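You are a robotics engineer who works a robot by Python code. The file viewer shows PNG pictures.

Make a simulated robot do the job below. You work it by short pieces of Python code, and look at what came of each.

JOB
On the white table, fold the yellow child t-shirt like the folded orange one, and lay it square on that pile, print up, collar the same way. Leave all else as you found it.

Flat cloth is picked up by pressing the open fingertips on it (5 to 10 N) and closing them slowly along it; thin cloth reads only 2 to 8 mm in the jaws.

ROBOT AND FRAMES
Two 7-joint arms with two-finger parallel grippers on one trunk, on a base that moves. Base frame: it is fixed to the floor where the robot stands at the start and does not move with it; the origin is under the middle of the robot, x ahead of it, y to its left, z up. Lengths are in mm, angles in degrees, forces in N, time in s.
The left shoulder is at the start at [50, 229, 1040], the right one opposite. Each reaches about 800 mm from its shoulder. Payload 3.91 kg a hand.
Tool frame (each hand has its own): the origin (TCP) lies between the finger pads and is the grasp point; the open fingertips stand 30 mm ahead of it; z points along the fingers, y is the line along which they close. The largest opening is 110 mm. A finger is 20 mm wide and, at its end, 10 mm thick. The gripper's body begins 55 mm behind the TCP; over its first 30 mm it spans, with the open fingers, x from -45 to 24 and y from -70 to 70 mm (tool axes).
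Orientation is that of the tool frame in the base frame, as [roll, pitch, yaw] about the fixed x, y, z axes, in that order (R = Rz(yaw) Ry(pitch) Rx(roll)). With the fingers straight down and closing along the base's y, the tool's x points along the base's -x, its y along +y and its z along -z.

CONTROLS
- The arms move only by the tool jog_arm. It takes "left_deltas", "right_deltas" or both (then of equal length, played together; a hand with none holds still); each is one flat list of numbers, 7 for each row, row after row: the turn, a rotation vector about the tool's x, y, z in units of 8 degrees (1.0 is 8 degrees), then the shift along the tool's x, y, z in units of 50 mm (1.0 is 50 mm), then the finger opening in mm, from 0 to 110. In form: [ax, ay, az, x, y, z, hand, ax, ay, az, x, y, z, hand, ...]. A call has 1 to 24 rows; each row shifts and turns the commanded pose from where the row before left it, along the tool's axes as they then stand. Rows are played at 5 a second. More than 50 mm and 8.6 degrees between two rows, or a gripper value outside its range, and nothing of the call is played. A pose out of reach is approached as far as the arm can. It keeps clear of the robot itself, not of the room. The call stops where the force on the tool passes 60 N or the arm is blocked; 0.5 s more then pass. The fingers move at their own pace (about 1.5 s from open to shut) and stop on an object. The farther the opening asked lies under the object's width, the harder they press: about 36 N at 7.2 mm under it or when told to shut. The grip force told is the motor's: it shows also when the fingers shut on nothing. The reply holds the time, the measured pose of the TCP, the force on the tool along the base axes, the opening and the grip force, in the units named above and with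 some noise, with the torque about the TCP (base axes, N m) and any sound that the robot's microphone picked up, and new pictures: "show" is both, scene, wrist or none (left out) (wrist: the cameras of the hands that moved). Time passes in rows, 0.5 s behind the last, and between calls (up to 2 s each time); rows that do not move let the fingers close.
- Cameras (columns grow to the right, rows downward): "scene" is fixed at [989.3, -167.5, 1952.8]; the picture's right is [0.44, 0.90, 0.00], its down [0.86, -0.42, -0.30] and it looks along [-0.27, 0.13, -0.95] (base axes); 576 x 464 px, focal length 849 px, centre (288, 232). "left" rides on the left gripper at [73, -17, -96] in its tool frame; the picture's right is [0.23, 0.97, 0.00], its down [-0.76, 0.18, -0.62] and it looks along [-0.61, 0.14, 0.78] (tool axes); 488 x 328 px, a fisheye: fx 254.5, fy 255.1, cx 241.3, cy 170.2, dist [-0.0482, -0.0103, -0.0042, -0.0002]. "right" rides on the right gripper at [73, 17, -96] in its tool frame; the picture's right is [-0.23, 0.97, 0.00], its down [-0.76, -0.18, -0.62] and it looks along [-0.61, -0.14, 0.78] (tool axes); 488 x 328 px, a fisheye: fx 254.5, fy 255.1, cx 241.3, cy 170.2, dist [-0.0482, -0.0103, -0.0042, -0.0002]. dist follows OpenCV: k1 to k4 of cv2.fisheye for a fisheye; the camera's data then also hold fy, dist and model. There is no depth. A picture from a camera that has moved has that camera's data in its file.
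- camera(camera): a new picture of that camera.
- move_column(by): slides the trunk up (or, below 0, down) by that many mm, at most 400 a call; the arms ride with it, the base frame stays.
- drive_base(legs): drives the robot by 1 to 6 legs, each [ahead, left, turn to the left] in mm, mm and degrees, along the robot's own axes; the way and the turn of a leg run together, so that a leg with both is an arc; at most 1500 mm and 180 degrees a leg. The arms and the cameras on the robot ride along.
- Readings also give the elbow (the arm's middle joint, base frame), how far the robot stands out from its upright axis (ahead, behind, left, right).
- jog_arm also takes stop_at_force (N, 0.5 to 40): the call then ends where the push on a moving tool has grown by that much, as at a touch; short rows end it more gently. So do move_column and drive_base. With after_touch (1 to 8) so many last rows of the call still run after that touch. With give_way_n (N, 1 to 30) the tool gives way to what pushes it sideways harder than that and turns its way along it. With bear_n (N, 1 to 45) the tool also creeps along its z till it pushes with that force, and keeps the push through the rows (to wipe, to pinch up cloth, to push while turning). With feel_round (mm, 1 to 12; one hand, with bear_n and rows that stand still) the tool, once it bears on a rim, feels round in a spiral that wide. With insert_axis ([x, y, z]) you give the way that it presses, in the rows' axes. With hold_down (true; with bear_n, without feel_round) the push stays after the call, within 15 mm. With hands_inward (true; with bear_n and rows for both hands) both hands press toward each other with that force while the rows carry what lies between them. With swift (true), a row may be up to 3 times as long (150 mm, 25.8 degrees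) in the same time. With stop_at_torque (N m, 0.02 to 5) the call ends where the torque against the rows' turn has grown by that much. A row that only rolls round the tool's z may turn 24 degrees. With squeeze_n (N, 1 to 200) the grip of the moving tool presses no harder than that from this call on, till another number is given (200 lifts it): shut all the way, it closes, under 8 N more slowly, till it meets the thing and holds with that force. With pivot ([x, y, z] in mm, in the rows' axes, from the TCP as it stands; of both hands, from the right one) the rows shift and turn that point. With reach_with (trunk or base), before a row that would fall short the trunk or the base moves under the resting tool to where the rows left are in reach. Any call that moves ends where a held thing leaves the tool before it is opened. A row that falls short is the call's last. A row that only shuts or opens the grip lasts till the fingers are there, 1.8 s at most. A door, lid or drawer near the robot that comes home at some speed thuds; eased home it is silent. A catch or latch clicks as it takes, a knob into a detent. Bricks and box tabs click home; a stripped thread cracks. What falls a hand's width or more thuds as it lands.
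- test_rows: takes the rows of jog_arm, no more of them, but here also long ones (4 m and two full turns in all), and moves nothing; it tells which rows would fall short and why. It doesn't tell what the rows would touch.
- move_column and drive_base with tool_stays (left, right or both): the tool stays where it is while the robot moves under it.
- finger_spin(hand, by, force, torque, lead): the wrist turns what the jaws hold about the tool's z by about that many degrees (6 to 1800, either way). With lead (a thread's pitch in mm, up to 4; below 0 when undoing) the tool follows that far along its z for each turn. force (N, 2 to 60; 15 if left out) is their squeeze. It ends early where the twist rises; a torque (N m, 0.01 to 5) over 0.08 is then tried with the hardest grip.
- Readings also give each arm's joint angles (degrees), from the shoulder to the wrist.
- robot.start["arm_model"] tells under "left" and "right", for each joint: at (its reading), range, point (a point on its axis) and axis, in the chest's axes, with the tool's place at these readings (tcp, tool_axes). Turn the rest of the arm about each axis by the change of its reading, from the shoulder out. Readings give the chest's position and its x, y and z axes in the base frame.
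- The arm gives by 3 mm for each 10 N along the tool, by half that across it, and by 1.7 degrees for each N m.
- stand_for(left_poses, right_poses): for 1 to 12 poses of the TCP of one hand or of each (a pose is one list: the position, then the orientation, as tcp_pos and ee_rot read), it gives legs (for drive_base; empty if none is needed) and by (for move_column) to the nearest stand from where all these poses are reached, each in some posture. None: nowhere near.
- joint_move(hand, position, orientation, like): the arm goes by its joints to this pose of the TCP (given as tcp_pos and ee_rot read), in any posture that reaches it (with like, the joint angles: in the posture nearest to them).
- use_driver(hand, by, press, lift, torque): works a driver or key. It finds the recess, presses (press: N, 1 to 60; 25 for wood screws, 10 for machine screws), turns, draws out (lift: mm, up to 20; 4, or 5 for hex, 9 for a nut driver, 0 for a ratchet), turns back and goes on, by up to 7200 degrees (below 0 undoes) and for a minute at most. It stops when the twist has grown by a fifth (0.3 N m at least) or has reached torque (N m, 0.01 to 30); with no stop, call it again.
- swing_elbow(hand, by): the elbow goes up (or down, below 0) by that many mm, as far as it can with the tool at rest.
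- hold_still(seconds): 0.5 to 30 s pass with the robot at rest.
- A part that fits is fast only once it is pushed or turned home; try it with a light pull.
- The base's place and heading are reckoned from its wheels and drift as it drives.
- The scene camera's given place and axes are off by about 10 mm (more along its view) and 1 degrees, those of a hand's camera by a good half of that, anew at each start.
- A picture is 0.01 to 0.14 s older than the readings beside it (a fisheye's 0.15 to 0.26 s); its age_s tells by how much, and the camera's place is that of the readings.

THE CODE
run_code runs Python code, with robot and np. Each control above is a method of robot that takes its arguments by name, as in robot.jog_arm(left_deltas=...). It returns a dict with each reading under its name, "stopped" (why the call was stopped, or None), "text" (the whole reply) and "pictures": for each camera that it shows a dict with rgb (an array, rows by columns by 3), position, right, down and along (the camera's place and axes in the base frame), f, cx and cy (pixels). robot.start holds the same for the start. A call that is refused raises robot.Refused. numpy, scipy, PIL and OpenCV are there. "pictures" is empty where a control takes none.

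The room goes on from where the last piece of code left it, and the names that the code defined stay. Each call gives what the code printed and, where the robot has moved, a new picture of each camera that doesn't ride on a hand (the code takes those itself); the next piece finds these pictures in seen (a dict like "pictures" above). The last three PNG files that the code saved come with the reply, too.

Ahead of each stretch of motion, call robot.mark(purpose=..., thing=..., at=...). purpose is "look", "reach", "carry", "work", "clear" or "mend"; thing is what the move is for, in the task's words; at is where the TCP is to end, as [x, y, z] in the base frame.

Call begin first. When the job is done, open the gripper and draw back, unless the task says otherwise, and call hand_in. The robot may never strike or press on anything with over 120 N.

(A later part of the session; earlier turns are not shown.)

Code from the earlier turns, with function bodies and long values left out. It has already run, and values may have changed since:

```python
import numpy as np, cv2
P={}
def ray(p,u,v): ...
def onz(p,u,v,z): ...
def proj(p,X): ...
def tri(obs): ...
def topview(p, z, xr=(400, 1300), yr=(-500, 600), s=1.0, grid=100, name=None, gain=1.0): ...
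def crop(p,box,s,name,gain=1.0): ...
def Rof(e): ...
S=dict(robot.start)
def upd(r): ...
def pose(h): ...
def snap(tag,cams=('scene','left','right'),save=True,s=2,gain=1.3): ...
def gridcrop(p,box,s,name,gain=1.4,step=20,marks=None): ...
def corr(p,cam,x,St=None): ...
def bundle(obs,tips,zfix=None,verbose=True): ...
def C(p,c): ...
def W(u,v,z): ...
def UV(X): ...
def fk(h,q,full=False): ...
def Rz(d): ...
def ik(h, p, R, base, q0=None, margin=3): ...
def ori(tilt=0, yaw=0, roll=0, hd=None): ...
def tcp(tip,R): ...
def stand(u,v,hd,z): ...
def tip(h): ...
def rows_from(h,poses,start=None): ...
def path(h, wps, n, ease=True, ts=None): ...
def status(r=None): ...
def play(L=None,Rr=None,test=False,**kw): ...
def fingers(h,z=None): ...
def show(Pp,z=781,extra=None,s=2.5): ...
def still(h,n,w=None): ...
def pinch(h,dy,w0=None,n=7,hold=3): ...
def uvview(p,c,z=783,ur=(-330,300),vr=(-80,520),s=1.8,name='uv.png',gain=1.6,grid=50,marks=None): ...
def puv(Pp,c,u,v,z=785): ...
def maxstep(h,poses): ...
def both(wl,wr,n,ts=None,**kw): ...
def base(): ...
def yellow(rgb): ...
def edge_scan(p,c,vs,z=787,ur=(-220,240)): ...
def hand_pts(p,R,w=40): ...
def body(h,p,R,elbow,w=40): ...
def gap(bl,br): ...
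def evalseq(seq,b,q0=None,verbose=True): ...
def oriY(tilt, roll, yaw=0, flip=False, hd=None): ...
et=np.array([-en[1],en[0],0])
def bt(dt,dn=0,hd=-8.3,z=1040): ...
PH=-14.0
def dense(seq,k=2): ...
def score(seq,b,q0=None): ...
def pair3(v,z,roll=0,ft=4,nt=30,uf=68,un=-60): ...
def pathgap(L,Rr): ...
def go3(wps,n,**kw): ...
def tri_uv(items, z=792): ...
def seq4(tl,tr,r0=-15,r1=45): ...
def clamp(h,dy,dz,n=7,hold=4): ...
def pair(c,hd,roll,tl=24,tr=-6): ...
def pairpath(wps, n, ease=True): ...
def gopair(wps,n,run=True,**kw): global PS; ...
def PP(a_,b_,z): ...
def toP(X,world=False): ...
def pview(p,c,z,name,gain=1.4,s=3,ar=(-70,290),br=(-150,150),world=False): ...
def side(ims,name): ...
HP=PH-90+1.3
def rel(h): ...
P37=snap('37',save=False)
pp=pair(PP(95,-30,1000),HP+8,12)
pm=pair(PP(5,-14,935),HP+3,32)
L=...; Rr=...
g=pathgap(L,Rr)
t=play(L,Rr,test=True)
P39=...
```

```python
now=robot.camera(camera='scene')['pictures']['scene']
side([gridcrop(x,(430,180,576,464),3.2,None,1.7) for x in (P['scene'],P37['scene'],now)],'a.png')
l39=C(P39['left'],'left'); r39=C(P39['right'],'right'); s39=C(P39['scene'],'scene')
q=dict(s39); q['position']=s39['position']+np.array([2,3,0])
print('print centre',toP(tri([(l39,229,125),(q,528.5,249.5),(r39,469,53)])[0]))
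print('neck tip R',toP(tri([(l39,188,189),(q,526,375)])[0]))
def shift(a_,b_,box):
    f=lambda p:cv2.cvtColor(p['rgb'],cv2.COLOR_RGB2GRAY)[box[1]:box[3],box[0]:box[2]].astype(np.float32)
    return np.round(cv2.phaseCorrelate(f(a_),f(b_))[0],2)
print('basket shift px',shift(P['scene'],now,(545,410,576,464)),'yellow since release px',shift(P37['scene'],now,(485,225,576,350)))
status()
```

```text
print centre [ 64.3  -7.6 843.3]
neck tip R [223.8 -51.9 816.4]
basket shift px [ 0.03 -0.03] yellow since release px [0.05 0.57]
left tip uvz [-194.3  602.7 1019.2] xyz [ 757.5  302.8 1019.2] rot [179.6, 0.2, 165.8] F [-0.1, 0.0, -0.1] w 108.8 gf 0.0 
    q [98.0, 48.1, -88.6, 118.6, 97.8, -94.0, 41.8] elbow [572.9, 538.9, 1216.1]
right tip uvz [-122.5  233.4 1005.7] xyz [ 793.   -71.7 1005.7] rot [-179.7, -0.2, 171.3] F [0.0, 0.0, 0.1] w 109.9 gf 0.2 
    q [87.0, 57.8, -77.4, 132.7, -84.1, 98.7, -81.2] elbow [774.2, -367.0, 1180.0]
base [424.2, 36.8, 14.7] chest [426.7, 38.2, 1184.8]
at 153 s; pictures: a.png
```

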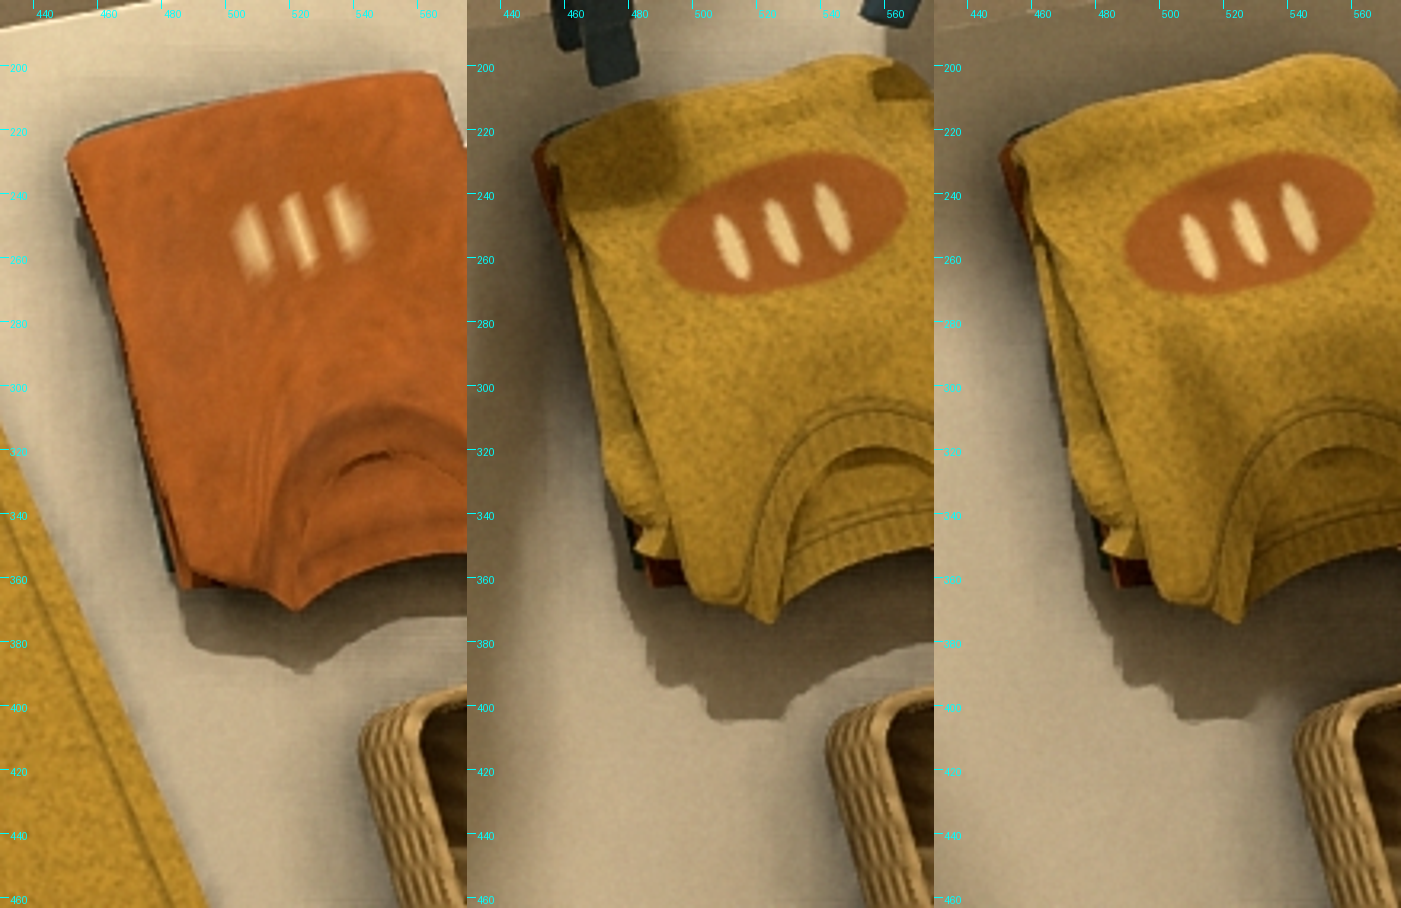

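Request:
hand_in()

```text
Handed in.
```

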